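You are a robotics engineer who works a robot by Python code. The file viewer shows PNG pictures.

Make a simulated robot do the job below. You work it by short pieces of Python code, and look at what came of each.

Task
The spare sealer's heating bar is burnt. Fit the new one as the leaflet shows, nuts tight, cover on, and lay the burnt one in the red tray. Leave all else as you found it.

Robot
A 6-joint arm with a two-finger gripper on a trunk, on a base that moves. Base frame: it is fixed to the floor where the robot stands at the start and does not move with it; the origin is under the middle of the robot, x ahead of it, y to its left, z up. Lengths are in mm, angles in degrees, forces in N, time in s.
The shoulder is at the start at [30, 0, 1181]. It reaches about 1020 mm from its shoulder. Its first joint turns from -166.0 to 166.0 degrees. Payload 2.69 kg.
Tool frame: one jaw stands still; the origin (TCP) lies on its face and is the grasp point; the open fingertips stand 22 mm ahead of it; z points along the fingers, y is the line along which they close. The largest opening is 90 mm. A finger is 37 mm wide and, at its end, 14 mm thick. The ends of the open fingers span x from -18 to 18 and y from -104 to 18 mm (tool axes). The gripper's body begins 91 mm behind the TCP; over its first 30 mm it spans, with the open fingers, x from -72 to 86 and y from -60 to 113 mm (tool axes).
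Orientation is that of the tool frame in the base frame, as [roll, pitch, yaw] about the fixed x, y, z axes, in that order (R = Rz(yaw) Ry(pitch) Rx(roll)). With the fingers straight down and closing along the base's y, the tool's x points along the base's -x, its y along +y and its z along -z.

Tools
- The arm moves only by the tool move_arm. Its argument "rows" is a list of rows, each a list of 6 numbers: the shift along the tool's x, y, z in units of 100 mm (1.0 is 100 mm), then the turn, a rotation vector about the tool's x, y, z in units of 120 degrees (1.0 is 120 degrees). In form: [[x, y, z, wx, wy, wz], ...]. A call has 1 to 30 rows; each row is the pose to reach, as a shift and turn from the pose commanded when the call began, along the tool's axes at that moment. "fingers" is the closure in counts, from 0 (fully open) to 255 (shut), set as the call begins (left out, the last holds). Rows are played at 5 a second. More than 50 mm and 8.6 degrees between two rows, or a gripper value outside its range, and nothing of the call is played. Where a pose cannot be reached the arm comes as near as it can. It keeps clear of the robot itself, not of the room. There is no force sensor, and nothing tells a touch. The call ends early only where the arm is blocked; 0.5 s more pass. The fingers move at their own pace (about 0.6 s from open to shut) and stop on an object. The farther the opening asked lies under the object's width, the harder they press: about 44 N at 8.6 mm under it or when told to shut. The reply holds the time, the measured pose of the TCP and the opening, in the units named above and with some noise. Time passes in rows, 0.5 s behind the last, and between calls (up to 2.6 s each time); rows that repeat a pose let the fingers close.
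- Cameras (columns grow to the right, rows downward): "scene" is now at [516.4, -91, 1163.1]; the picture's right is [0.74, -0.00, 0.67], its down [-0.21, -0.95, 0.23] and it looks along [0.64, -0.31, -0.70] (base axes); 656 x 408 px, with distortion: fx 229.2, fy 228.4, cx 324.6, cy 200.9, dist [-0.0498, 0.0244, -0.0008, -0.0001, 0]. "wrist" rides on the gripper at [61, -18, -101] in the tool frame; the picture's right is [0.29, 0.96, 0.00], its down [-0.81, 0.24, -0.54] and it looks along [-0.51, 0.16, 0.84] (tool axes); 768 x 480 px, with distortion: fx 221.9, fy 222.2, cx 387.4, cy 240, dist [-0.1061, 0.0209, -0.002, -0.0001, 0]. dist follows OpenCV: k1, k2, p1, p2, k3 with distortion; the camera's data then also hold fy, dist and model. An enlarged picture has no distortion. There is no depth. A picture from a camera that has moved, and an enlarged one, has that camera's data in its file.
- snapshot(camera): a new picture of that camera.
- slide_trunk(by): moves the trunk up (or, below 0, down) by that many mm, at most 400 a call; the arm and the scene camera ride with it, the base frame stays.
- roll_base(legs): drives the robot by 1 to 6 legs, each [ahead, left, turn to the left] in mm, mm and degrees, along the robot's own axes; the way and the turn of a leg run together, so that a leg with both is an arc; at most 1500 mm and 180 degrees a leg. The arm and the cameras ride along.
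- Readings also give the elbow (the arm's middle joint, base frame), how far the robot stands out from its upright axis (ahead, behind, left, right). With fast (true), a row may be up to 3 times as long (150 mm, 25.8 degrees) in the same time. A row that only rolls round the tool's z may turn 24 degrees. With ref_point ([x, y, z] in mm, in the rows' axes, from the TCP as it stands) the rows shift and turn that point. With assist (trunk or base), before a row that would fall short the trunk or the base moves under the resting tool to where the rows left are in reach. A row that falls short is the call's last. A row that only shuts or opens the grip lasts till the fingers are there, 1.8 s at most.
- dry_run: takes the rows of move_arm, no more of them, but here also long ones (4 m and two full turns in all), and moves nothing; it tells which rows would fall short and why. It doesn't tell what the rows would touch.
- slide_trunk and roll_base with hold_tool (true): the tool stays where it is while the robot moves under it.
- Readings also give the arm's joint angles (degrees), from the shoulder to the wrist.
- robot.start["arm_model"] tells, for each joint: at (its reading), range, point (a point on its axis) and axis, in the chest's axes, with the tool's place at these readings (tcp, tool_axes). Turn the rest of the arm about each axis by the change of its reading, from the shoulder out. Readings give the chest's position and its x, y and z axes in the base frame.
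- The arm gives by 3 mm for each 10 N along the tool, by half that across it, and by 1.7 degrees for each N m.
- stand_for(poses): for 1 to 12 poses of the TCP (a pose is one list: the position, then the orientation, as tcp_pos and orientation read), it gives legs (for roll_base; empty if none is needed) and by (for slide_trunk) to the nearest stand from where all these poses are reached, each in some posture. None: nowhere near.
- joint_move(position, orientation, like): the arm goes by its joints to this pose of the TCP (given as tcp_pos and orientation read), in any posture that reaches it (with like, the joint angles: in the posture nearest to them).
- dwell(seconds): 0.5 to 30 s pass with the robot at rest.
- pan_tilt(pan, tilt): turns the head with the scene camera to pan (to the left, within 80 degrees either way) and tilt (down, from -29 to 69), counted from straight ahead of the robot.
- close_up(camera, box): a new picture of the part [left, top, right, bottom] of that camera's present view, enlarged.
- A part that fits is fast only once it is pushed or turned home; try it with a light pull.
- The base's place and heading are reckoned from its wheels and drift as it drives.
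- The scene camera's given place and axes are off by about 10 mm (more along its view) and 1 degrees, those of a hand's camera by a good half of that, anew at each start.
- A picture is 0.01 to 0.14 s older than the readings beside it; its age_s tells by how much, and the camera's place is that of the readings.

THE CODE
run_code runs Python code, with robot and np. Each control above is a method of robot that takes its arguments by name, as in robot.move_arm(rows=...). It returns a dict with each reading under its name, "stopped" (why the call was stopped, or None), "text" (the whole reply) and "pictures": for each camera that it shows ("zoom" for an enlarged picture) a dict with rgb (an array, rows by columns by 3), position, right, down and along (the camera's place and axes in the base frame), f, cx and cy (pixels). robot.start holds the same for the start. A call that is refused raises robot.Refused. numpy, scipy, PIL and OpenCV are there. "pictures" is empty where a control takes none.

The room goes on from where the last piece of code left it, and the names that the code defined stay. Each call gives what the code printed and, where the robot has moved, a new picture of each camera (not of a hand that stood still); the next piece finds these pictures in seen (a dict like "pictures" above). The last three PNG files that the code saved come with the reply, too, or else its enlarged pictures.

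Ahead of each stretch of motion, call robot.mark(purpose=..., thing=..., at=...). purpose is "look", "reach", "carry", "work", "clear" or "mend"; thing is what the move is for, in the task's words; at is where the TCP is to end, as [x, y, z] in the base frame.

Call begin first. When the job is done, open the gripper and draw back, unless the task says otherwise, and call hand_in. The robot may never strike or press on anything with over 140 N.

Request:
begin()

```text
The code runs in /workdir/runs/start0.
time_s: 0.0
tcp_pos: [442.7, -172.2, 1079.1]
orientation: [-180.0, -0.1, 179.9]
opening: 90.1
joint angles: [22.5, 16.7, 0.0, 118.7, 0.0, 44.5, -22.6]
elbow: [171.2, -59.7, 1557.7]
trunk travel left (down, up): [-250.0, 290.0]
robot x, y, heading: [-0.9, -1.4, -0.2]
stands out: [535.0, 270.0, 270.0, 279.0]
chest position: [3.0, -1.7, 1180.4]
chest axes: [[1.0, 0.0, -0.0023], [0.0, 1.0, 0.0008], [0.0023, -0.0008, 1.0]]
head pan, tilt: [-42.2, 18.4]
at 0 s; pictures: scene, wrist
```

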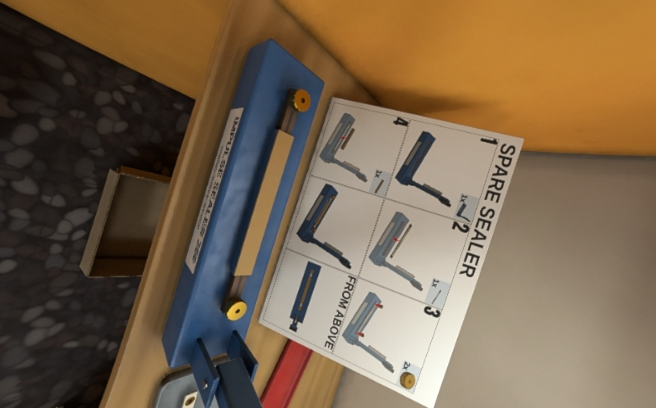

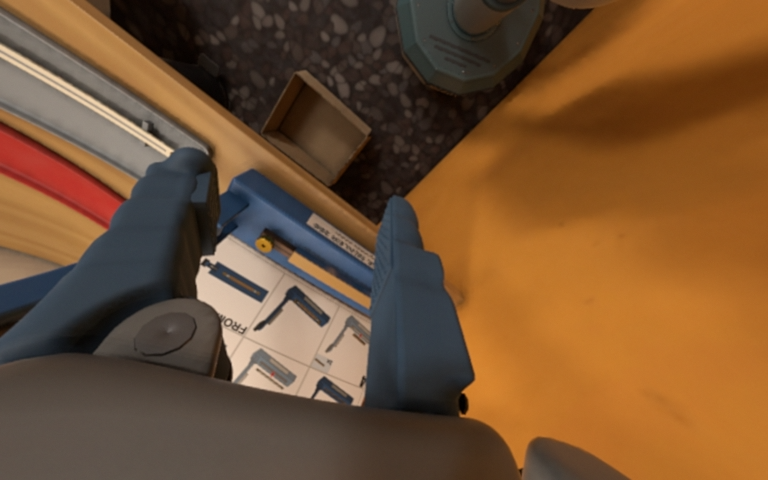

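```python
import json
print({k:(v if k!='pictures' else None) for k,v in robot.start.items()})
for n,p in robot.start['pictures'].items():
    print(n,{k:v for k,v in p.items() if k!='rgb'})
from PIL import Image
def save(rgb,name,rot=0):
    im=Image.fromarray(np.asarray(rgb).astype(np.uint8))
    if rot: im=im.rotate(rot,expand=True,resample=Image.BICUBIC)
    im.save(name)
r=robot.close_up(camera='scene',box=[250,80,540,408])
p=r['pictures']['zoom']; print({k:v for k,v in p.items() if k!='rgb'},p['rgb'].shape)
save(p['rgb'],'a.png',90)
```

```text
{'stopped': None, 'text': 'time_s: 0.0\ntcp_pos: [442.7, -172.2, 1079.1]\norientation: [-180.0, -0.1, 179.9]\nopening: 90.1\njoint angles: [22.5, 16.7, 0.0, 118.7, 0.0, 44.5, -22.6]\nelbow: [171.2, -59.7, 1557.7]\ntrunk travel left (down, up): [-250.0, 290.0]\nrobot x, y, heading: [-0.9, -1.4, -0.2]\nstands out: [535.0, 270.0, 270.0, 279.0]\nchest position: [3.0, -1.7, 1180.4]\nchest axes: [[1.0, 0.0, -0.0023], [0.0, 1.0, 0.0008], [0.0023, -0.0008, 1.0]]\nhead pan, tilt: [-42.2, 18.4]', 'time_s': 0.0, 'tcp_pos': [442.7, -172.2, 1079.1], 'orientation': [-180.0, -0.1, 179.9], 'opening': 90.1, 'joint angles': [22.5, 16.7, 0.0, 118.7, 0.0, 44.5, -22.6], 'elbow': [171.2, -59.7, 1557.7], 'trunk travel left (down, up)': [-250.0, 290.0], 'robot x, y, heading': [-0.9, -1.4, -0.2], 'stands out': [535.0, 270.0, 270.0, 279.0], 'chest position': [3.0, -1.7, 1180.4], 'chest axes': [[1.0, 0.0, -0.0023], [0.0, 1.0, 0.0008], [0.0023, -0.0008, 1.0]], 'head pan, tilt': [-42.2, 18.4], 'pictures': None, 'arm_model': {'at': [22.55, 16.68, 0.0, 118.74, 0.03, 44.5, -22.58], 'range': [[-164.0, 164.0], [-84.0, 118.0], [0.0, 0.0], [2.0, 147.0], [-164.0, 164.0], [-115.0, 115.0], [-172.0, 172.0]], 'point': [[27.6, 0.8, -172.4], [27.2, 1.0, 0.7], [59.2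, -12.3, 117.4], [168.9, -57.9, 378.3], [272.7, -101.0, 321.0], [438.1, -169.6, 140.1], [438.4, -169.7, 70.1]], 'axis': [[0.0023, -0.0008, -1.0], [0.3834, 0.9236, 0.0001], [0.0, 0.0, 0.0], [0.3834, 0.9236, 0.0001], [0.6499, -0.2697, -0.7105], [0.3838, 0.9234, 0.0005], [0.0037, -0.001, -1.0]], 'slides': [False, False, False, False, False, False, False], 'tcp': [439.0, -169.9, -97.9], 'tool_axes': [[-1.0, -0.0001, -0.0037], [-0.0001, 1.0, -0.001], [0.0037, -0.001, -1.0]]}}
scene {'position': array([ 516.4,  -91. , 1163.1]), 'right': array([ 7.414e-01, -4.000e-04,  6.710e-01]), 'down': array([-0.2113, -0.9493,  0.2329]), 'along': array([ 0.6369, -0.3144, -0.7039]), 'f': 229.2, 'cx': 324.6, 'cy': 200.9, 'fy': 228.4, 'dist': array([-0.0498,  0.0244, -0.0008, -0.0001,  0.    ]), 'model': 'radial', 'age_s': 0.039}
wrist {'position': array([ 384. , -191.3, 1179.6]), 'right': array([-0.2872,  0.9579,  0.    ]), 'down': array([0.8087, 0.2424, 0.5358]), 'along': array([ 0.5133,  0.1539, -0.8443]), 'f': 221.9, 'cx': 387.4, 'cy': 240.0, 'fy': 222.2, 'dist': array([-1.061e-01,  2.090e-02, -2.000e-03, -1.000e-04,  0.000e+00]), 'model': 'radial', 'age_s': 0.048}
{'position': array([ 516.4,  -91. , 1163.1]), 'right': array([ 7.414e-01, -4.000e-04,  6.710e-01]), 'down': array([-0.2113, -0.9493,  0.2329]), 'along': array([ 0.6369, -0.3144, -0.7039]), 'f': 279.2, 'cx': 239.8, 'cy': 151.0, 'age_s': 0.039} (412, 656, 3)
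at 0 s; pictures: a.png
```

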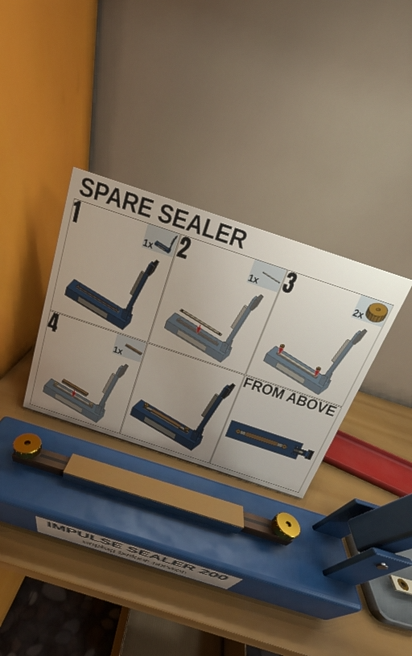

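```python
def zoom(cam,box,name,rot=0):
    r=robot.close_up(camera=cam,box=box); p=r['pictures']['zoom']; save(p['rgb'],name,rot); return p
zoom('scene',[385,120,495,230],'a.png',90)
zoom('scene',[355,200,465,310],'b.png',90)
zoom('scene',[325,280,445,400],'c.png',90)
```

```text
at 0 s; pictures: a.png, b.png, c.png
```

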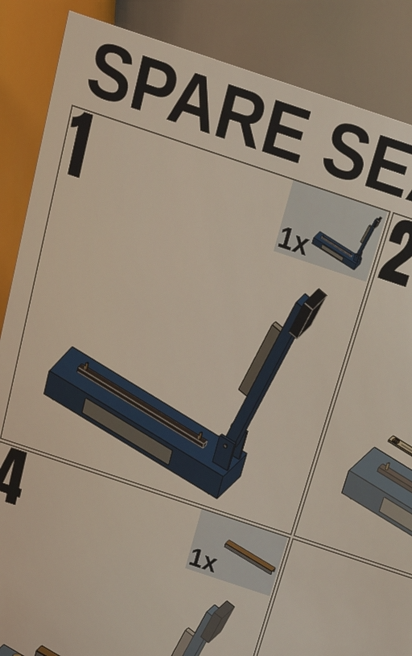

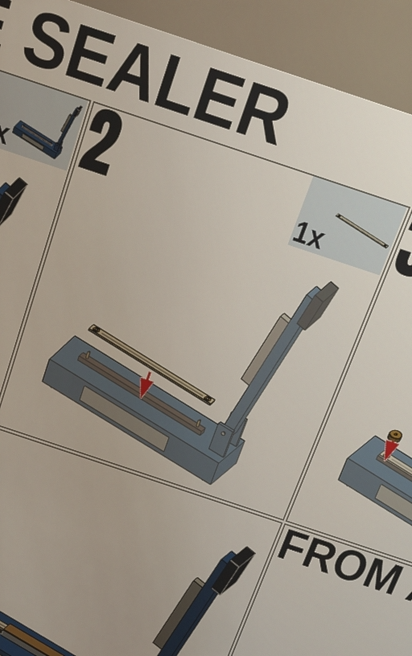

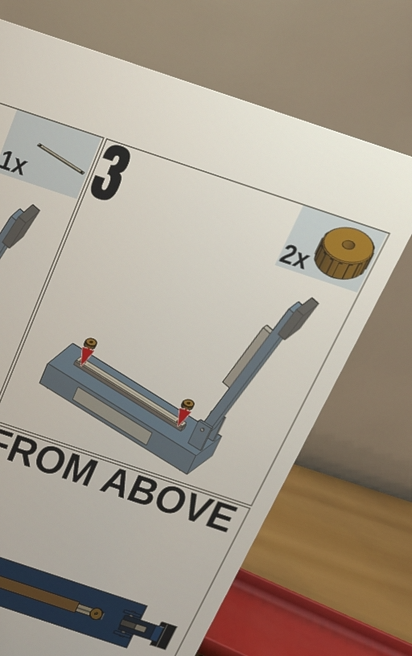

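```python
zoom('scene',[305,100,410,205],'a.png',90)
zoom('scene',[280,175,380,275],'b.png',90)
zoom('scene',[260,250,365,355],'c.png',90)
```

```text
at 0 s; pictures: a.png, b.png, c.png
```

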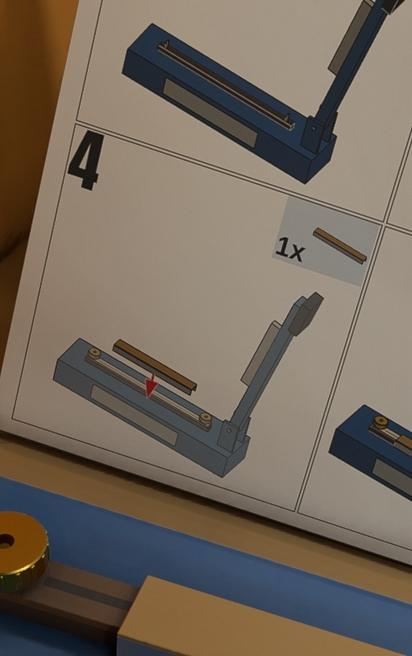

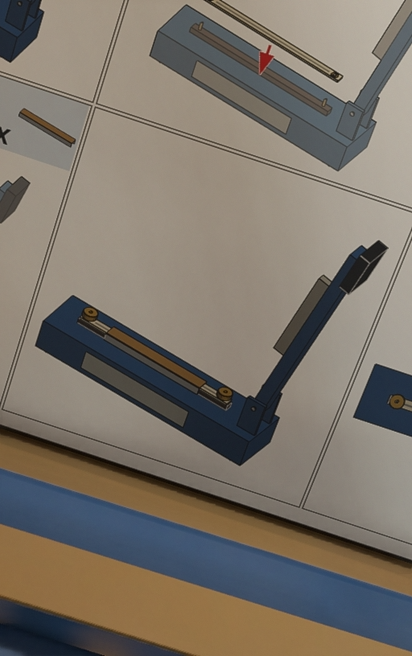

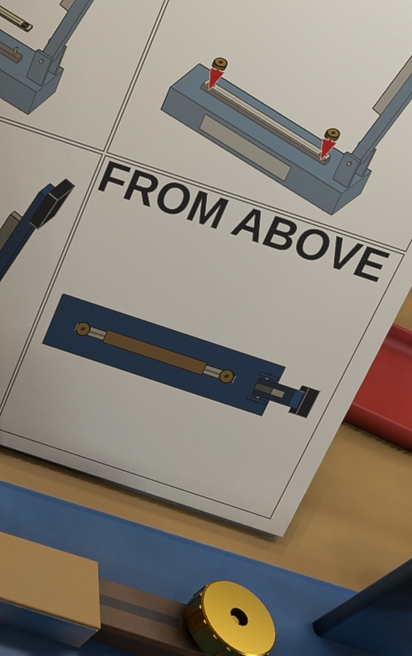

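```python
zoom('scene',[150,30,350,240],'a.png',90)
zoom('scene',[130,220,330,408],'b.png',90)
zoom('wrist',[0,0,400,300],'c.png',0)
```

```text
at 0 s; pictures: a.png, b.png, c.png
```

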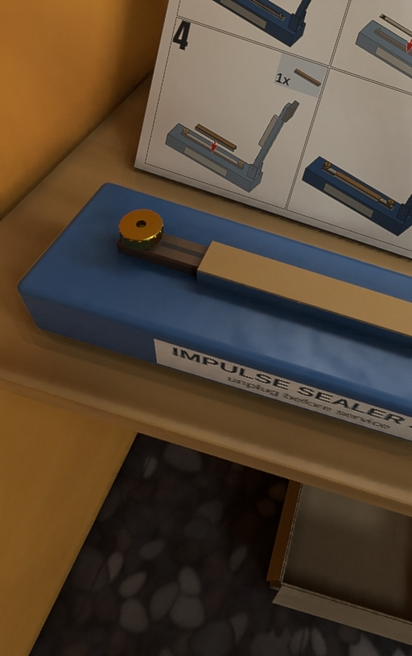

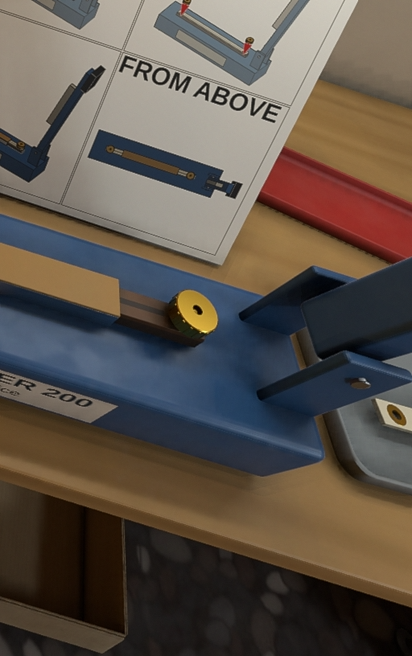

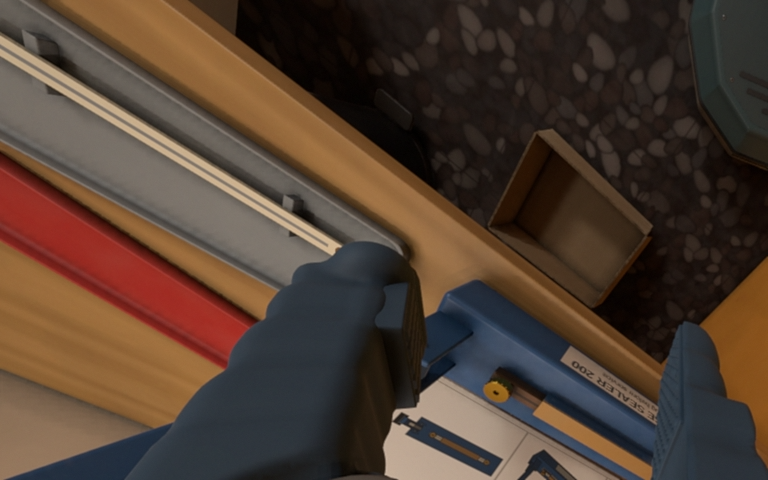

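```python
import cv2
from scipy.spatial.transform import Rotation as Rot
np.set_printoptions(precision=2,suppress=True,linewidth=150)
def camR(p):
    R=np.array([p['right'],p['down'],p['along']],float)
    U,S,Vt=np.linalg.svd(R); return U@Vt
def K(p): return np.array([[p['f'],0,p['cx']],[0,p.get('fy',p['f']),p['cy']],[0,0,1.]])
def D(p): return np.array(p['dist'],float) if 'dist' in p and p['dist'] is not None else np.zeros(5)
def ray(p,uv):
    n=cv2.undistortPointsIter(np.array([[uv]],float),K(p),D(p),None,None,(3,100,1e-9))[0,0]
    d=camR(p).T@np.array([n[0],n[1],1.]); return np.array(p['position'],float),d/np.linalg.norm(d)
def proj(p,X):
    X=np.atleast_2d(np.array(X,float)); Xc=(X-np.array(p['position']))@camR(p).T
    uv,_=cv2.projectPoints(Xc,np.zeros(3),np.zeros(3),K(p),D(p)); return uv[:,0]
def tri(obs):
    A=np.zeros((3,3));b=np.zeros(3);rs=[]
    for p,uv in obs:
        o,d=ray(p,uv);M=np.eye(3)-np.outer(d,d);A+=M;b+=M@o;rs.append((o,M))
    X=np.linalg.solve(A,b); return X,[round(float(np.linalg.norm(M@(X-o))),1) for o,M in rs]
def onz(p,uv,z):
    o,d=ray(p,uv); return o+d*(z-o[2])/d[2]
S0=robot.start['pictures']['scene'];W0=robot.start['pictures']['wrist']
print(tri([(S0,(236,310)),(W0,(263,244))]))
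print(tri([(S0,(168,365)),(W0,(252,170))]))
robot.mark(purpose='look',thing='trays and new heating bar',at=[442.7,-172.2,1079.1])
r=robot.pan_tilt(pan=-70,tilt=18.4)
print(r['text'])
for n,p in r['pictures'].items(): print(n,{k:v for k,v in p.items() if k!='rgb'})
```

```text
(array([ 584.39, -304.24,  933.94]), [4.4, 4.4])
(array([ 502.72, -339.01,  910.94]), [6.5, 6.5])
time_s: 1.3
tcp_pos: [442.8, -172.1, 1078.8]
orientation: [179.9, -0.1, 179.9]
opening: 90.1
joint angles: [22.5, 16.7, 0.0, 118.7, 0.1, 44.6, -22.6]
elbow: [174.8, -58.8, 1556.7]
trunk travel left (down, up): [-250.0, 290.0]
robot x, y, heading: [-0.9, -1.4, -0.2]
stands out: [540.0, 270.0, 270.0, 279.0]
chest position: [3.0, -1.6, 1180.4]
chest axes: [[1.0, 0.0, -0.0023], [0.0, 1.0, 0.0008], [0.0023, -0.0008, 1.0]]
head pan, tilt: [-69.9, 18.4]
at 1 s; pictures: scene, wrist
```

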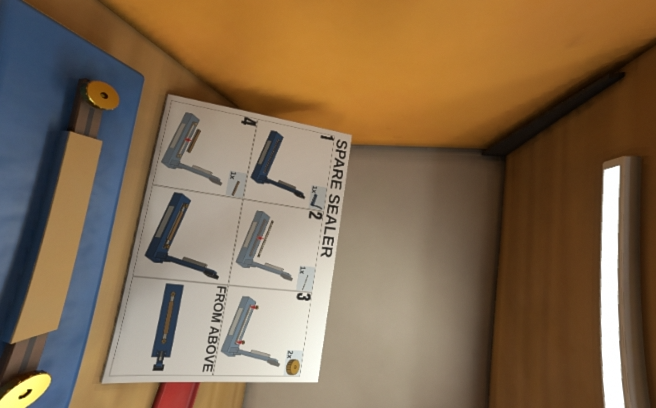

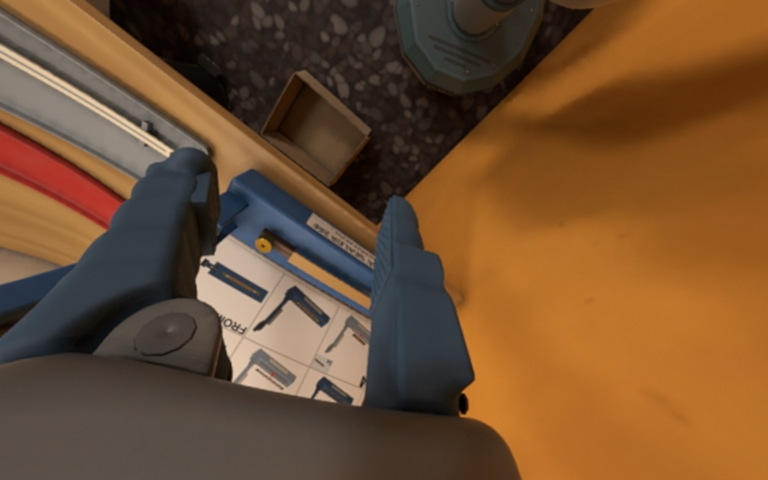

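```python
for n,p in seen.items(): print(n,{k:v for k,v in p.items() if k!='rgb'})
S1=seen['scene']
R0=camR(S0);R1=camR(S1)
dR=Rot.from_matrix(R1.T@R0); rv=dR.as_rotvec(degrees=True); print(rv,np.linalg.norm(rv))
print(tri([(S0,(236,310)),(S1,(25,389)),(W0,(263,244))]))
print(tri([(S0,(302,100)),(S1,(102,95))]))
```

```text
scene {'position': array([ 545.5,  -91. , 1205.6]), 'right': array([ 0.35, -0.  ,  0.94]), 'down': array([-0.3 , -0.95,  0.11]), 'along': array([ 0.89, -0.31, -0.33]), 'f': 229.2, 'cx': 324.6, 'cy': 200.9, 'fy': 228.4, 'dist': array([-0.05,  0.02, -0.  , -0.  ,  0.  ]), 'model': 'radial', 'age_s': 0.055}
wrist {'position': array([ 384.2, -191.3, 1179.4]), 'right': array([-0.29,  0.96,  0.  ]), 'down': array([0.81, 0.24, 0.54]), 'along': array([ 0.51,  0.15, -0.84]), 'f': 221.9, 'cx': 387.4, 'cy': 240.0, 'fy': 222.2, 'dist': array([-0.11,  0.02, -0.  , -0.  ,  0.  ]), 'model': 'radial', 'age_s': 0.031}
[  0.05 -27.65  -0.03] 27.645919756466437
(array([ 584.88, -302.66,  931.54]), [2.6, 5.2, 6.8])
(array([685.61, -63.1 , 938.01]), [0.0, 0.0])
at 1 s; pictures: none, as the robot has not moved
```

```python
robot.mark(purpose='look',thing='trays and new heating bar',at=[442.7,-172.2,1079.1])
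r=robot.pan_tilt(pan=-30,tilt=52)
print(r['text'])
```

```text
time_s: 2.8
tcp_pos: [442.8, -172.1, 1078.8]
orientation: [179.9, -0.1, 179.9]
opening: 90.1
joint angles: [22.5, 16.7, 0.0, 118.7, 0.1, 44.6, -22.6]
elbow: [174.8, -58.8, 1556.7]
trunk travel left (down, up): [-250.0, 290.0]
robot x, y, heading: [-0.9, -1.4, -0.2]
stands out: [524.0, 270.0, 270.0, 279.0]
chest position: [3.0, -1.7, 1180.4]
chest axes: [[1.0, 0.0, -0.0023], [0.0, 1.0, 0.0008], [0.0023, -0.0008, 1.0]]
head pan, tilt: [-29.9, 52.0]
at 3 s; pictures: scene, wrist
```

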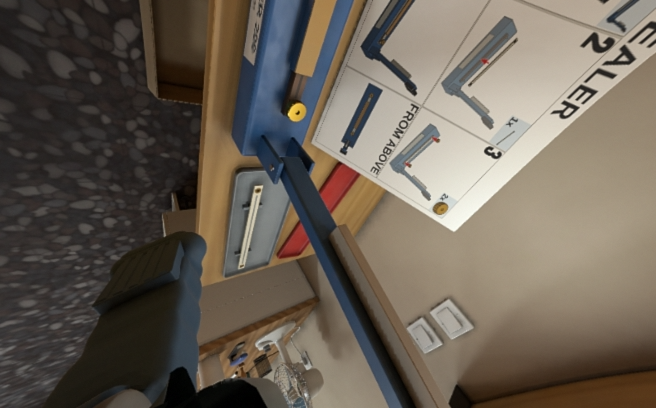

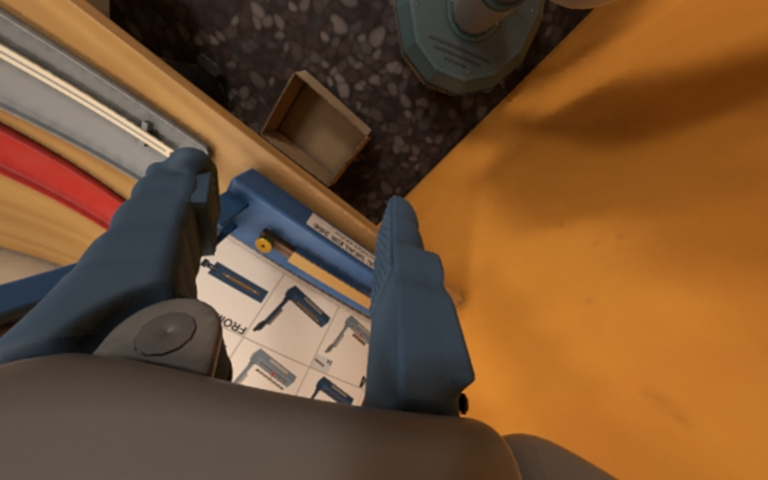

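```python
S2=seen['scene'];W2=seen['wrist']
print({k:v for k,v in S2.items() if k!='rgb'})
Z2a=zoom('scene',[190,140,370,300],'a.png',0)
Z2b=zoom('scene',[215,160,295,285],'b.png',0)
Z2c=zoom('scene',[220,60,360,200],'c.png',0)
```

```text
{'position': array([ 486.5, -149. , 1169.4]), 'right': array([ 0.87, -0.  ,  0.5 ]), 'down': array([-0.39, -0.62,  0.68]), 'along': array([ 0.31, -0.79, -0.54]), 'f': 229.2, 'cx': 324.6, 'cy': 200.9, 'fy': 228.4, 'dist': array([-0.05,  0.02, -0.  , -0.  ,  0.  ]), 'model': 'radial', 'age_s': 0.053}
at 3 s; pictures: a.png, b.png, c.png
```

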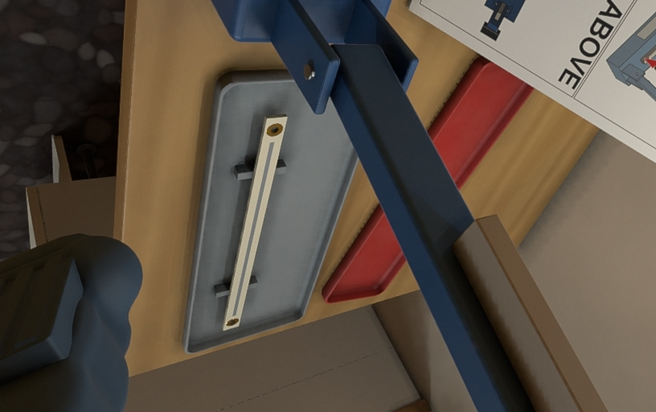

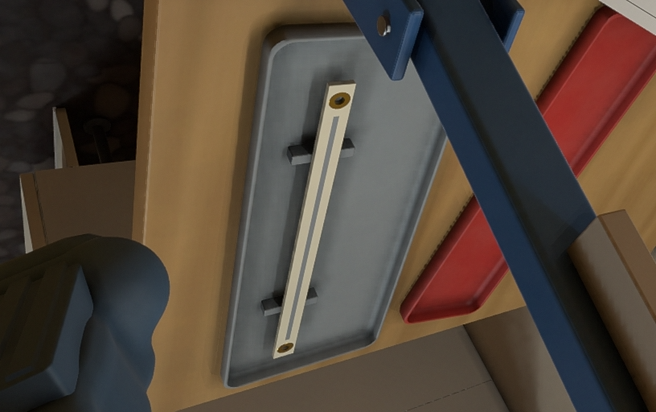

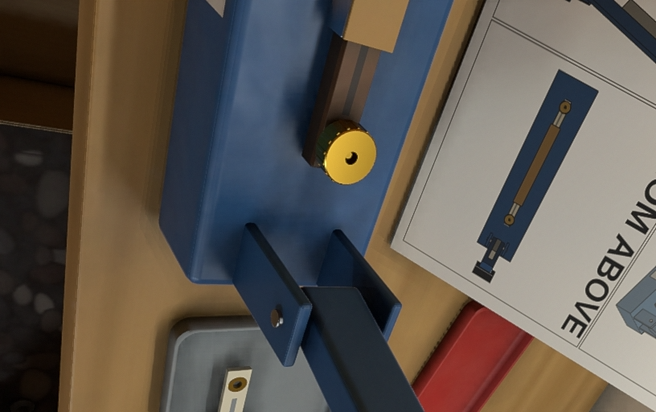

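```python
ZWa=zoom('wrist',[215,160,375,310],'a.png',0)
ZWb=zoom('wrist',[0,0,220,240],'b.png',0)
Z2d=zoom('scene',[300,200,656,408],'c.png',0)
print(tri([(S0,(236,310)),(S1,(25,389)),(Z2c,(351,157)),(W0,(263,244))]))
print(tri([(S0,(236,310)),(S1,(25,389)),(Z2c,(351,157))]))
print(tri([(S0,(190,400)),(Z2b,(340,100))]))
```

```text
(array([ 584.81, -301.83,  931.62]), [2.5, 4.6, 1.9, 7.3])
(array([ 582.93, -296.97,  934.18]), [2.2, 2.6, 1.0])
(array([ 516.21, -460.61,  877.26]), [0.4, 0.4])
at 3 s; pictures: a.png, b.png, c.png
```

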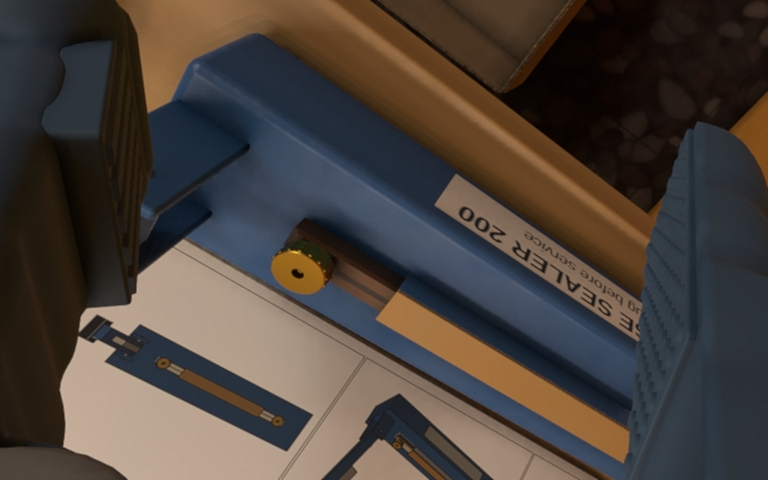

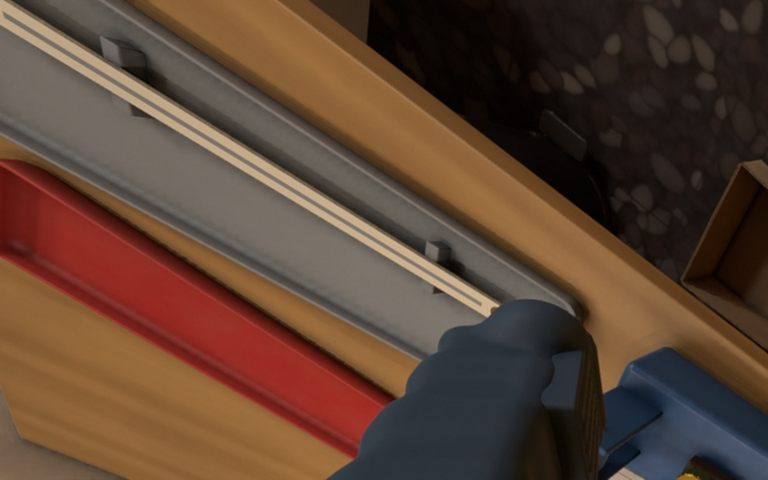

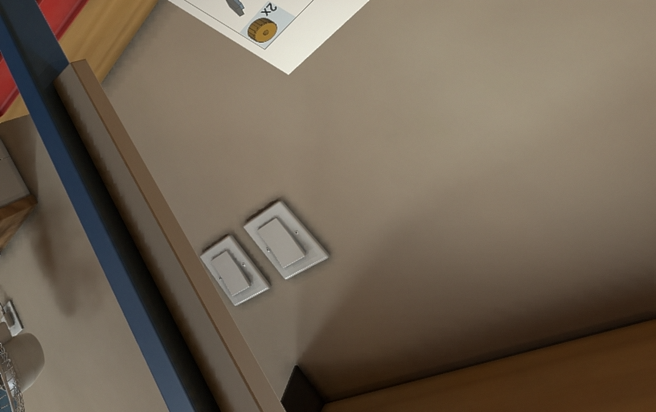

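```python
print('leaf TL',tri([(S0,(523,139)),(S1,(352,135))]))
print('leaf TR',tri([(S0,(433,407)),(S1,(318,382)),(S2,(454,231))]))
print('leaf BL',tri([(S0,(332,98)),(S1,(168,95))]))
print('leaf BR',tri([(S0,(259,322)),(S1,(103,383)),(S2,(312,149))]))
print('nutB',tri([(Z2c,(351,157)),(ZWa,(297,273))]))
print('pin',tri([(Z2c,(277,318)),(S0,(207,385))]))
print('cradle near',tri([(Z2b,(297,149)),(ZWb,(433,247))]))
print('cradle far',tri([(Z2b,(269,303)),(ZWb,(112,46))]))
print('red corner',tri([(Z2b,(402,320)),(ZWb,(8,161))]))
for z in (865,875):
  print(z,'bench front',[onz(S2,uv,z) for uv in [(208,20),(202,100),(197,200),(200,287)]])
  print('bench front S0',[onz(S0,uv,z) for uv in [(232,5),(195,100),(160,220),(100,405)]])
  print('bench back S2',[onz(Z2a,uv,z) for uv in [(600,128),(520,250)]])
  print('bench right',[onz(Z2a,uv,z) for uv in [(130,376),(420,291)]])
  print('bench left',[onz(S0,uv,z) for uv in [(275,0),(330,57),(380,103)]])
  print('grey',[onz(Z2b,uv,z+10) for uv in [(268,30),(226,387),(377,343),(447,130)]])
  print('red',[onz(Z2b,uv,z+10) for uv in [(402,320),(478,308),(605,6)]])
```

```text
leaf TL (array([ 948.52, -107.09, 1107.9 ]), [0.4, 0.4])
leaf TR (array([ 780.16, -487.59, 1108.11]), [2.2, 0.9, 1.3])
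leaf BL (array([814.73, -44.78, 852.64]), [0.2, 0.2])
leaf BR (array([ 647.04, -444.58,  832.9 ]), [1.0, 4.8, 5.3])
nutB (array([ 584.44, -300.85,  938.11]), [4.7, 4.7])
pin (array([ 530.91, -334.78,  970.57]), [1.5, 1.5])
cradle near (array([ 485.53, -499.33,  870.23]), [4.5, 4.5])
cradle far (array([ 426.38, -624.65,  878.96]), [2.8, 2.8])
red corner (array([ 502.75, -707.09,  891.25]), [1.0, 1.0])
865 bench front [array([ 525.24, -213.67,  865.  ]), array([ 489.15, -288.24,  865.  ]), array([ 418.92, -440.59,  865.  ]), array([ 306.45, -717.04,  865.  ])]
bench front S0 [array([646.  ,  39.46, 865.  ]), array([592.39, -62.87, 865.  ]), array([ 535.56, -191.3 ,  865.  ]), array([ 441.9, -393.1,  865. ])]
bench back S2 [array([ 881.25, -681.02,  865.  ]), array([ 791.54, -904.39,  865.  ])]
bench right [array([ 310.91, -720.07,  865.  ]), array([ 625.12, -866.1 ,  865.  ])]
bench left [array([702.44,  60.53, 865.  ]), array([797.77,  13.24, 865.  ]), array([939.44, -46.18, 865.  ])]
grey [array([ 495.12, -398.92,  875.  ]), array([ 366.45, -709.39,  875.  ]), array([ 477.86, -759.69,  875.  ]), array([ 573.47, -525.62,  875.  ])]
red [array([ 504.03, -741.88,  875.  ]), array([ 571.29, -790.4 ,  875.  ]), array([ 691.15, -471.71,  875.  ])]
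875 bench front [array([ 523.97, -211.54,  875.  ]), array([ 489.07, -283.67,  875.  ]), array([ 421.14, -431.01,  875.  ]), array([ 312.36, -698.38,  875.  ])]
bench front S0 [array([641.65,  35.08, 875.  ]), array([589.84, -63.82, 875.  ]), array([ 534.92, -187.94,  875.  ]), array([ 444.4 , -382.96,  875.  ])]
bench back S2 [array([ 868.28, -663.55,  875.  ]), array([ 781.52, -879.58,  875.  ])]
bench right [array([ 316.68, -701.31,  875.  ]), array([ 620.56, -842.54,  875.  ])]
bench left [array([696.19,  55.45, 875.  ]), array([788.33,   9.75, 875.  ]), array([925.25, -47.68, 875.  ])]
grey [array([ 494.83, -390.43,  885.  ]), array([ 370.53, -690.35,  885.  ]), array([ 478.16, -738.95,  885.  ]), array([ 570.51, -512.83,  885.  ])]
red [array([ 503.43, -721.74,  885.  ]), array([ 568.41, -768.61,  885.  ]), array([ 684.2 , -460.74,  885.  ])]
at 3 s; pictures: none, as the robot has not moved
```

```python
th=np.radians(-23.5)
nv=np.array([np.cos(th),np.sin(th),0]);uv_=np.array([-np.sin(th),np.cos(th),0])
def B(X): X=np.array(X,float); return np.array([X@nv,X@uv_,X[2]])
def onpl(p,uv,nrm,dd):
    o,d=ray(p,uv); return o+d*(dd-o@nrm)/(d@nrm)
print('shelf back',[B(onpl(S1,uv,nv,1075)) for uv in [(505,155),(497,280),(490,400)]])
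print('corner',[B(onpl(S1,uv,nv,1075)) for uv in [(360,146),(480,151)]],[B(onpl(S0,uv,nv,1075)) for uv in [(530,151),(650,157)]])
print('bracket',[B(onpl(S1,uv,uv_,333)) for uv in [(485,152),(622,75),(655,42)]])
print('shelf S2',[B(onpl(S2,uv,nv,1075)) for uv in [(473,402),(655,368)]])
# sealer arm, near face at n~640
print('arm S2 back edge',[B(onpl(S2,uv,nv,643)) for uv in [(281,180),(330,285),(390,405)]])
print('pad S2',[B(onpl(S2,uv,nv,645)) for uv in [(329,237),(337,226),(430,405)]], [B(onpl(S2,uv,nv,665)) for uv in [(345,225),(447,405)]])
print('arm W0',[B(onpl(W0,uv,nv,643)) for uv in [(0,284),(78,264),(0,325)]])
for X in [(686,-63,938),(584,-300,936),(531,-335,970)]: print(B(X))
```

```text
shelf back [array([1075.  ,  307.85, 1391.3 ]), array([1075.  ,   55.29, 1396.  ]), array([1075.  , -168.91, 1401.03])]
corner [array([1075.  ,  316.09, 1089.19]), array([1075.  ,  314.38, 1346.  ])] [array([1075.  ,  319.2 , 1102.28]), array([1075.  ,  317.75, 1233.45])]
bracket [array([1136.45,  333.  , 1372.41]), array([ 863.39,  333.  , 1415.64]), array([ 818.55,  333.  , 1402.69])]
shelf S2 [array([1075.  , -512.95, 1399.16]), array([1075.  , -162.48, 1396.53])]
arm S2 back edge [array([ 643. , -124.3,  959.3]), array([ 643.  , -149.18, 1104.32]), array([ 643.  , -163.07, 1214.44])]
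pad S2 [array([ 645.  , -109.18, 1070.95]), array([ 645.  ,  -89.86, 1072.7 ]), array([ 645.  , -119.52, 1221.94])] [array([ 665.  ,  -99.97, 1067.14]), array([ 665.  , -127.14, 1232.02])]
arm W0 [array([ 643.  , -142.37, 1094.01]), array([ 643.  , -136.17, 1071.27]), array([ 643.  , -121.52, 1111.61])]
[654.22 215.77 938.  ]
[655.19 -42.25 936.  ]
[620.54 -95.48 970.  ]
at 3 s; pictures: none, as the robot has not moved
```

```python
from scipy.spatial.transform import Slerp
def Rof(o): return Rot.from_euler('xyz',o,degrees=True).as_matrix()
def eul(R): return Rot.from_matrix(R).as_euler('xyz',degrees=True)
def Wd(b): return b[0]*nv+b[1]*uv_+np.array([0,0,b[2]])
def Rz(a): return Rot.from_euler('z',a,degrees=True).as_matrix()
def Rax(ax,a): ax=np.array(ax,float); return Rot.from_rotvec(ax/np.linalg.norm(ax)*a,degrees=True).as_matrix()
def Rdown(psi):
    # tool straight down, tool y at angle psi from the bench normal (ccw from above)
    y=Rz(psi)@nv; z=np.array([0,0,-1.]); return np.array([np.cross(y,z),y,z]).T
CMD=[np.array([442.8,-172.1,1078.8]),Rof([179.95,-0.1,179.9])]
def rows_of(poses,base=None):
    p0,R0=base or CMD
    return [list(map(float,np.r_[R0.T@(np.array(p)-p0)/100,Rot.from_matrix(R0.T@R).as_rotvec(degrees=True)/120])) for p,R in poses]
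def dry(poses):
    try:
        r=robot.dry_run(rows=rows_of(poses)); return r['text']
    except robot.Refused as e: return 'REFUSED '+str(e)
for psi in (0,180):
    s=1 if psi==0 else -1
    for z in (1040,935):
        print(psi,z,dry([(Wd([655+12*s,87,z]),Rdown(psi))]));print()
print(dry([(CMD[0],Rz(-a)@CMD[1]) for a in range(10,120,10)]))
```

```text
0 1040 every row is in reach

0 935 every row is in reach

180 1040 every row is in reach

180 935 every row is in reach

every row is in reach
at 3 s; pictures: scene, wrist
```

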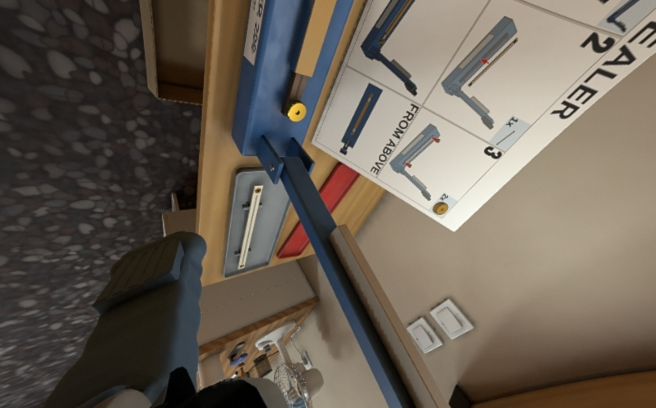

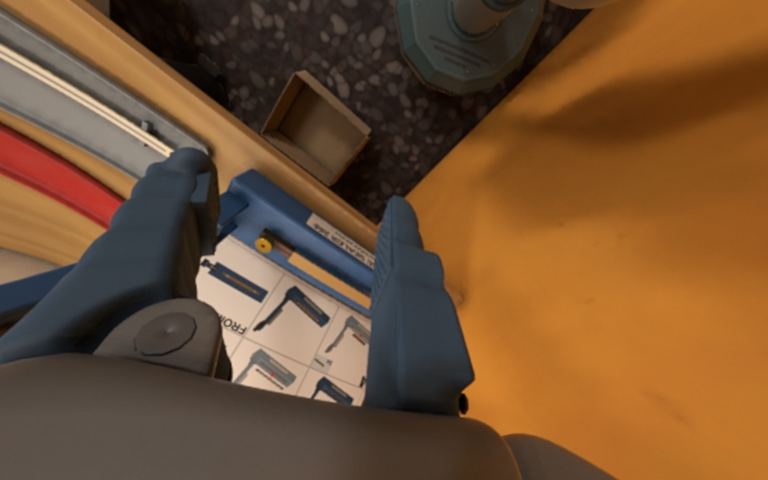

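```python
for p in ([480,-100,1079],[500,-60,1079],[460,-60,1150],[440,0,1079],[300,0,1079]):
    print(p,dry([(np.array(p,float),CMD[1])]));print()
for b in ([654,-333,890],[800,-315,890]):
    print(b,dry([(Wd(b),Rdown(0))]));print()
for psi in range(-180,180,45):
    print(psi,dry([(Wd([654,216,935]),Rdown(psi))]))
```

```text
[480, -100, 1079] every row is in reach

[500, -60, 1079] every row is in reach

[460, -60, 1150] every row is in reach

[440, 0, 1079] every row is in reach

[300, 0, 1079] every row is in reach

[654, -333, 890] every row is in reach

[800, -315, 890] would fall short: row 1 (row 1: the arm is stretched; short by 65.0 mm and 14.0 degrees; no clear posture reaches the last pose from here; it does with the base 200.0 mm ahead and 0.0 to the left; with assist the robot looks for a place from which the rows are in reach)

-180 every row is in reach
-135 every row is in reach
-90 every row is in reach
-45 every row is in reach
0 every row is in reach
45 every row is in reach
90 every row is in reach
135 every row is in reach
at 3 s; pictures: scene, wrist
```

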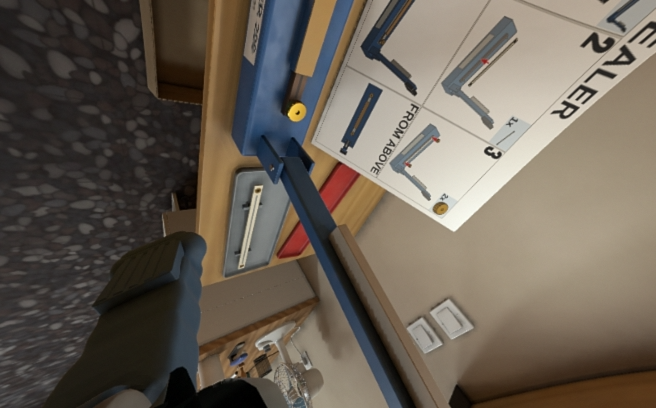

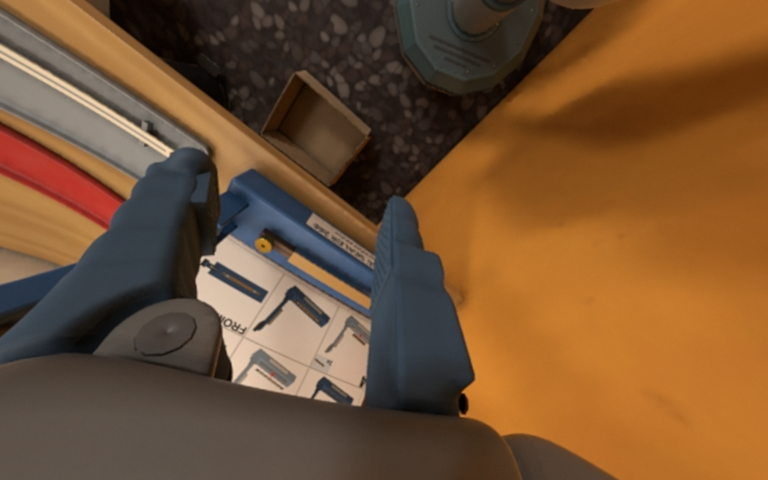

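```python
LOG=[]
def path(wps,v=35.,w=7.5,ease=True,start=None,vend=None):
    """dense smooth path through waypoints; v mm/row, w deg/row"""
    P=[start or (CMD[0],CMD[1])]+[(np.array(p,float),R) for p,R in wps]
    seg=[max(np.linalg.norm(P[i+1][0]-P[i][0])/v,np.degrees(Rot.from_matrix(P[i][1].T@P[i+1][1]).magnitude())/w,1e-6) for i in range(len(P)-1)]
    T=np.r_[0,np.cumsum(seg)]; tot=T[-1]
    if ease and tot>2:
        N=int(np.ceil(tot+1.6)); wts=np.ones(N); wts[0]=.55; wts[-1]=.3; wts[-2]=.7
    else:
        N=max(1,int(np.ceil(tot-1e-6))); wts=np.ones(N)
    ts=np.cumsum(wts)/wts.sum()*tot; ts[-1]=tot
    sl=Slerp(T,Rot.from_matrix([q[1] for q in P]))
    pos=np.array([q[0] for q in P])
    return [(np.array([np.interp(t,T,pos[:,k]) for k in range(3)]),sl(min(t,tot)).as_matrix()) for t in ts]
def play(poses,fingers=None,quiet=False,**kw):
    global LAST
    out=None
    for i in range(0,len(poses),30):
        ch=poses[i:i+30]
        a=dict(rows=rows_of(ch),**kw)
        if fingers is not None and i==0: a['fingers']=int(fingers)
        out=robot.move_arm(**a); LAST=out
        if out['stopped']:
            print('STOPPED',out['stopped']);CMD[0]=np.array(out['tcp_pos']);CMD[1]=Rof(out['orientation']);break
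        CMD[0],CMD[1]=np.array(ch[-1][0],float),ch[-1][1]
    LOG.append(out)
    if not quiet: rep(out)
    return out
def rep(o):
    p=np.array(o['tcp_pos']);R=Rof(o['orientation'])
    print('t',o['time_s'],'B',B(p),'err',B(p-CMD[0]),'rot err',B(Rot.from_matrix(R@CMD[1].T).as_rotvec(degrees=True)),'open',o['opening'],'q',o['joint angles'],'chest z',o['chest position'][2])
robot.mark(purpose='reach',thing='cover',at=list(Wd([667,87,935])))
r=play(path([(Wd([545,20,1070]),Rdown(100))]),fingers=125)
print(r['text'])
for n,p in r['pictures'].items(): print(n,{k:v for k,v in p.items() if k!='rgb'})
```

```text
t 4.6 B [ 544.62   22.21 1073.  ] err [-0.38  2.21  3.  ] rot err [0.08 0.12 0.1 ] open 45.7 q [22.5, 25.0, 0.0, 106.5, 0.0, 48.4, -9.1] chest z 1180.4
time_s: 4.6
tcp_pos: [508.3, -196.8, 1073.0]
orientation: [179.9, -0.1, 166.6]
opening: 45.7
joint angles: [22.5, 25.0, 0.0, 106.5, 0.0, 48.4, -9.1]
elbow: [220.3, -80.3, 1530.5]
joints allow a turn about the tool's z of: [180.0, -160.0]
trunk travel left (down, up): [-250.0, 290.0]
robot x, y, heading: [-0.9, -1.4, -0.2]
stands out: [600.0, 270.0, 270.0, 270.0]
chest position: [3.3, -1.8, 1180.4]
chest axes: [[1.0, 0.0, -0.0026], [0.0, 1.0, 0.0009], [0.0026, -0.0009, 1.0]]
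head pan, tilt: [-29.9, 52.0]
at 5 s; pictures: scene, wrist
```

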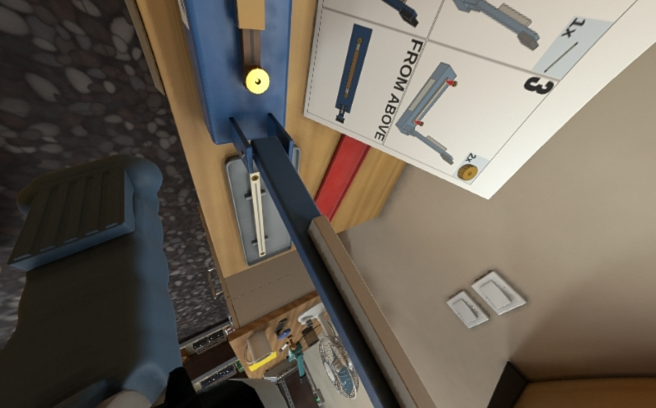

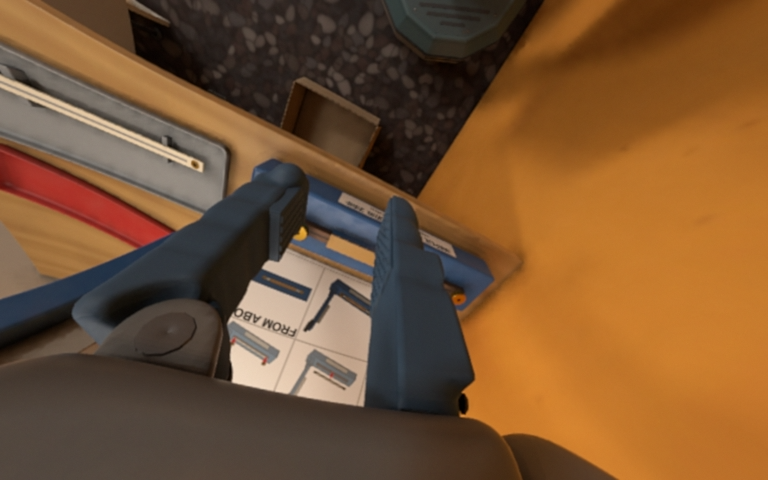

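```python
S3=seen['scene'];W3=seen['wrist']
def intool(p,o):
    R=Rof(o['orientation']);t=np.array(o['tcp_pos'])
    return R.T@(p['position']-t),camR(p)@R
print(S3['position'],camR(S3))
print(intool(S3,r)); print(intool(W3,r))
o2=dict(tcp_pos=[442.8,-172.1,1078.8],orientation=[179.9,-0.1,179.9])
print(intool(S2,o2)); print(intool(W2,o2))
```

```text
[ 554.4 -185.  1163.2] [[ 0.84 -0.2   0.5 ]
 [-0.52 -0.51  0.68]
 [ 0.12 -0.84 -0.54]]
(array([-41.95,  22.32, -90.23]), array([[-0.87,  0.  , -0.5 ],
       [ 0.39, -0.62, -0.68],
       [-0.31, -0.79,  0.53]]))
(array([  60.53,  -20.06, -100.63]), array([[ 0.29,  0.96,  0.  ],
       [-0.81,  0.24, -0.54],
       [-0.51,  0.15,  0.84]]))
(array([-43.5 ,  23.33, -90.64]), array([[-0.87,  0.  , -0.5 ],
       [ 0.39, -0.62, -0.68],
       [-0.31, -0.79,  0.53]]))
(array([  58.74,  -19.13, -100.53]), array([[ 0.29,  0.96,  0.  ],
       [-0.81,  0.24, -0.54],
       [-0.51,  0.15,  0.84]]))
at 5 s; pictures: none, as the robot has not moved
```

```python
a=np.hstack([W0['rgb'][380:480,440:700],W2['rgb'][380:480,440:700],W3['rgb'][380:480,440:700]])
save(cv2.resize(a,None,fx=1.5,fy=1.5),'a.png')
s=robot.snapshot(camera='wrist'); print(s['text']); save(s['pictures']['wrist']['rgb'],'b.png')
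Z3a=zoom('scene',[190,0,340,170],'c.png')
```

```text
taken
at 5 s; pictures: a.png, b.png, c.png
```

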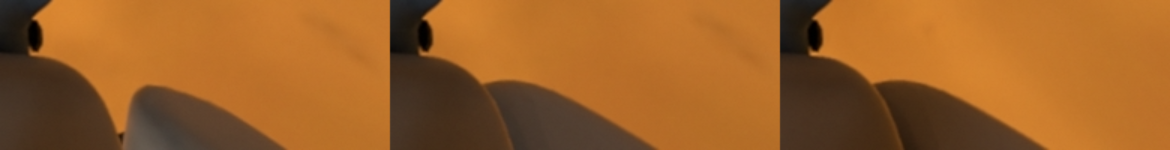

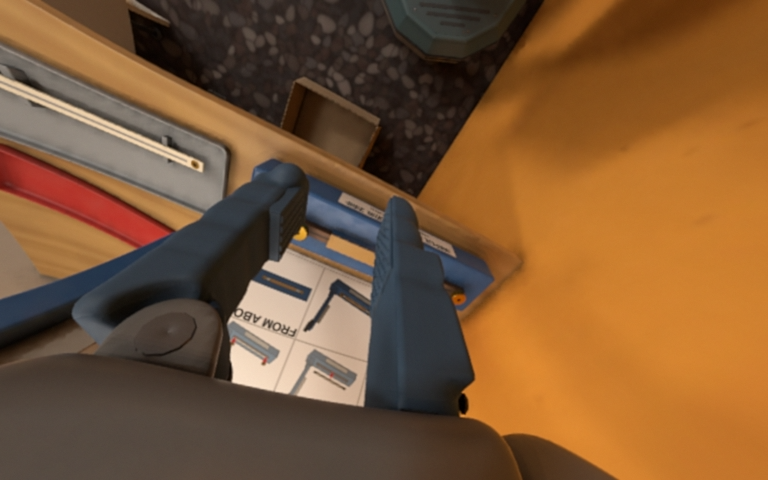

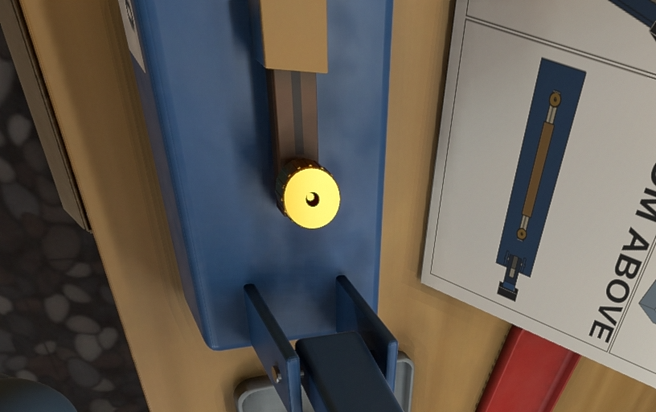

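```python
ZF3w=zoom('wrist',[230,145,450,315],'a.png')
ZF3s=zoom('scene',[0,130,220,330],'b.png')
Z3w=zoom('wrist',[400,200,560,340],'c.png')
O3=robot.snapshot(camera='scene'); print(O3.keys())
```

```text
dict_keys(['stopped', 'text', 'taken', 'pictures'])
at 5 s; pictures: a.png, b.png, c.png
```

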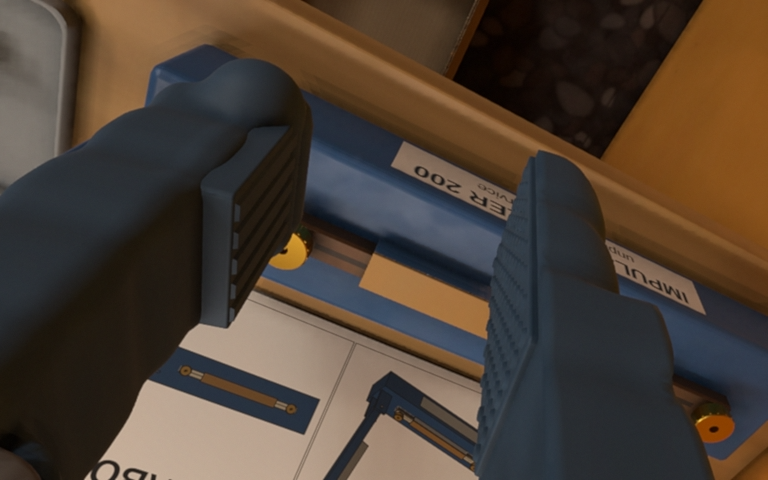

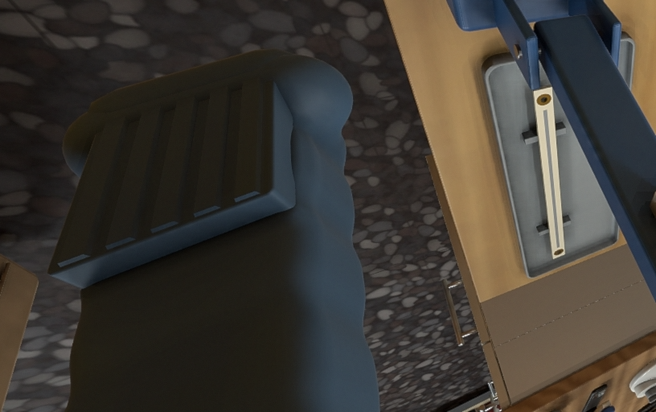

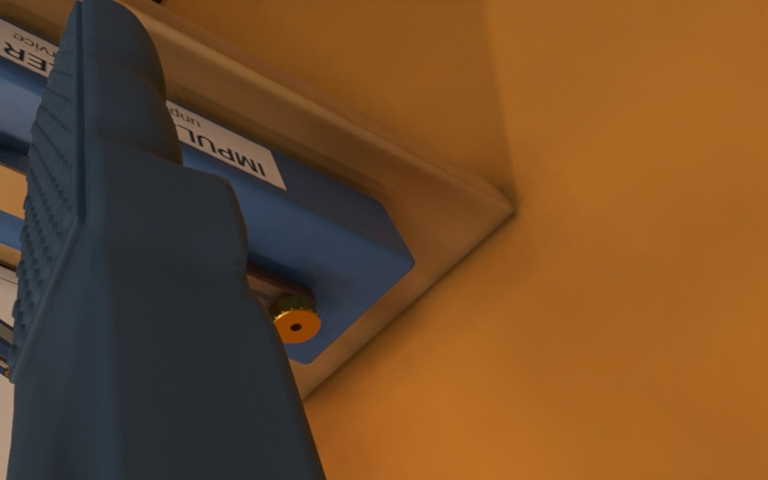

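```python
ts=[intool(W0,robot.start),intool(W2,o2)]
print(ts)
WT=np.mean([t[0] for t in ts],0); WR=Rot.from_matrix([t[1] for t in ts]).mean().as_matrix()
def toolpose(w):
    R=camR(w).T@WR   # tool axes in base
    return np.array(w['position'])-R@WT,R
t3,R3=toolpose(W3); print(B(t3),eul(R3),B(t3-CMD[0]))
def T(X,t,R): return R.T@(X-t)
for nm,a,b in [('tip+x',(289,126),(96,129)),('base+x',(234,193),(49,272)),('base-x',(230,325),(273,192)),('tip-x',(300,222),(274,83))]:
    X,e=tri([(ZF3w,a),(ZF3s,b)]); print(nm,T(X,t3,R3),e)
# fixed jaw face y=0
def ontool(p,uv,t,R,ax,val):
    o,d=ray(p,uv);o=R.T@(o-t);d=R.T@d; return o+d*(val-o[ax])/d[ax]
for uv in [(538,152),(530,157),(533,340),(478,470),(492,270),(515,195)]: print(uv,ontool(ZF3w,uv,t3,R3,1,0),ontool(ZF3w,uv,t3,R3,0,18))
print('pivot',[ontool(W3,(165,333),t3,R3,0,x) for x in (20,25,30,35)])
```

```text
[(array([  58.84,  -19.2 , -100.4 ]), array([[ 0.29,  0.96,  0.  ],
       [-0.81,  0.24, -0.54],
       [-0.51,  0.15,  0.84]])), (array([  58.74,  -19.13, -100.53]), array([[ 0.29,  0.96,  0.  ],
       [-0.81,  0.24, -0.54],
       [-0.51,  0.15,  0.84]]))]
[ 543.     20.85 1073.08] [179.95  -0.17 166.54] [-2.    0.85  3.08]
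tip+x [ 16.38 -42.59   1.32] [6.5, 6.5]
base+x [ 17.72 -41.52 -27.59] [5.4, 5.4]
base-x [ -7.48 -43.08 -25.42] [4.5, 4.5]
tip-x [ -7.03 -43.69   6.47] [3.1, 3.1]
(538, 152) [ 8.67  0.   36.97] [18.   -3.57 11.4 ]
(530, 157) [ 2.42  0.   48.7 ] [18.   -5.3   7.47]
(533, 340) [  1.28   0.   -26.97] [ 18.    -5.57 -48.34]
(478, 470) [-34.74   0.   -24.94] [ 18.   -10.81 -67.52]
(492, 270) [-37.     0.    51.07] [ 18.   -11.   -35.93]
(515, 195) [-12.09   0.    54.26] [ 18.    -8.14 -11.43]
pivot [array([ 20.  , -44.88, -81.86]), array([ 25.  , -41.57, -84.26]), array([ 30.  , -38.25, -86.66]), array([ 35.  , -34.94, -89.06])]
at 5 s; pictures: none, as the robot has not moved
```

```python
import time
VIEWS=[]
def mosaic(cam,scale=3.,nx=3,ny=3):
    """undistorted pinhole mosaic of the whole view"""
    base=robot.snapshot(camera=cam)['pictures'][cam]
    H,W=base['rgb'].shape[:2]
    f=base['f']*scale
    MW,MH=int(W*scale*1.18),int(H*scale*1.15)
    cx,cy=MW/2,MH/2
    out=np.zeros((MH,MW,3),np.uint8);best=np.full((MH,MW),-1e9,np.float32)
    yy,xx=np.mgrid[0:H,0:W]
    for i in range(nx):
        for j in range(ny):
            box=[max(0,W*i/nx-4),max(0,H*j/ny-4),min(W,W*(i+1)/nx+4),min(H,H*(j+1)/ny+4)]
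            p=robot.close_up(camera=cam,box=[int(b) for b in box])['pictures']['zoom']
            s=f/p['f']; M=np.array([[s,0,cx-s*p['cx']],[0,s,cy-s*p['cy']]])
            h,w=p['rgb'].shape[:2]; y2,x2=np.mgrid[0:h,0:w]
            wt=(np.minimum(np.minimum(x2,w-1-x2),np.minimum(y2,h-1-y2))+1).astype(np.float32)
            im=cv2.warpAffine(np.asarray(p['rgb']).astype(np.uint8),M,(MW,MH),flags=cv2.INTER_CUBIC)
            ww=cv2.warpAffine(wt,M,(MW,MH),flags=cv2.INTER_LINEAR)
            m=(ww>best)&(ww>1); out[m]=im[m];best[m]=ww[m]
    return dict(rgb=out,position=np.array(base['position']),right=base['right'],down=base['down'],along=base['along'],f=f,cx=cx,cy=cy,cam=cam),base
t0=time.time()
M3s,_=mosaic('scene');M3w,_=mosaic('wrist');print(time.time()-t0)
save(M3s['rgb'],'a.png');save(M3w['rgb'],'b.png')
print(M3s['position'],S3['position'],Z3a['position'],M3w['position'],W3['position'])
print(repr(np.array(S3['right']).tolist()))
```

```text
15.398775100708008
[ 554.4 -185.  1163.2] [ 554.4 -185.  1163.2] [ 554.4 -185.  1163.2] [ 444.9 -202.5 1173.7] [ 444.9 -202.5 1173.7]
[0.8443, -0.201, 0.4968]
at 5 s; pictures: none, as the robot has not moved
```

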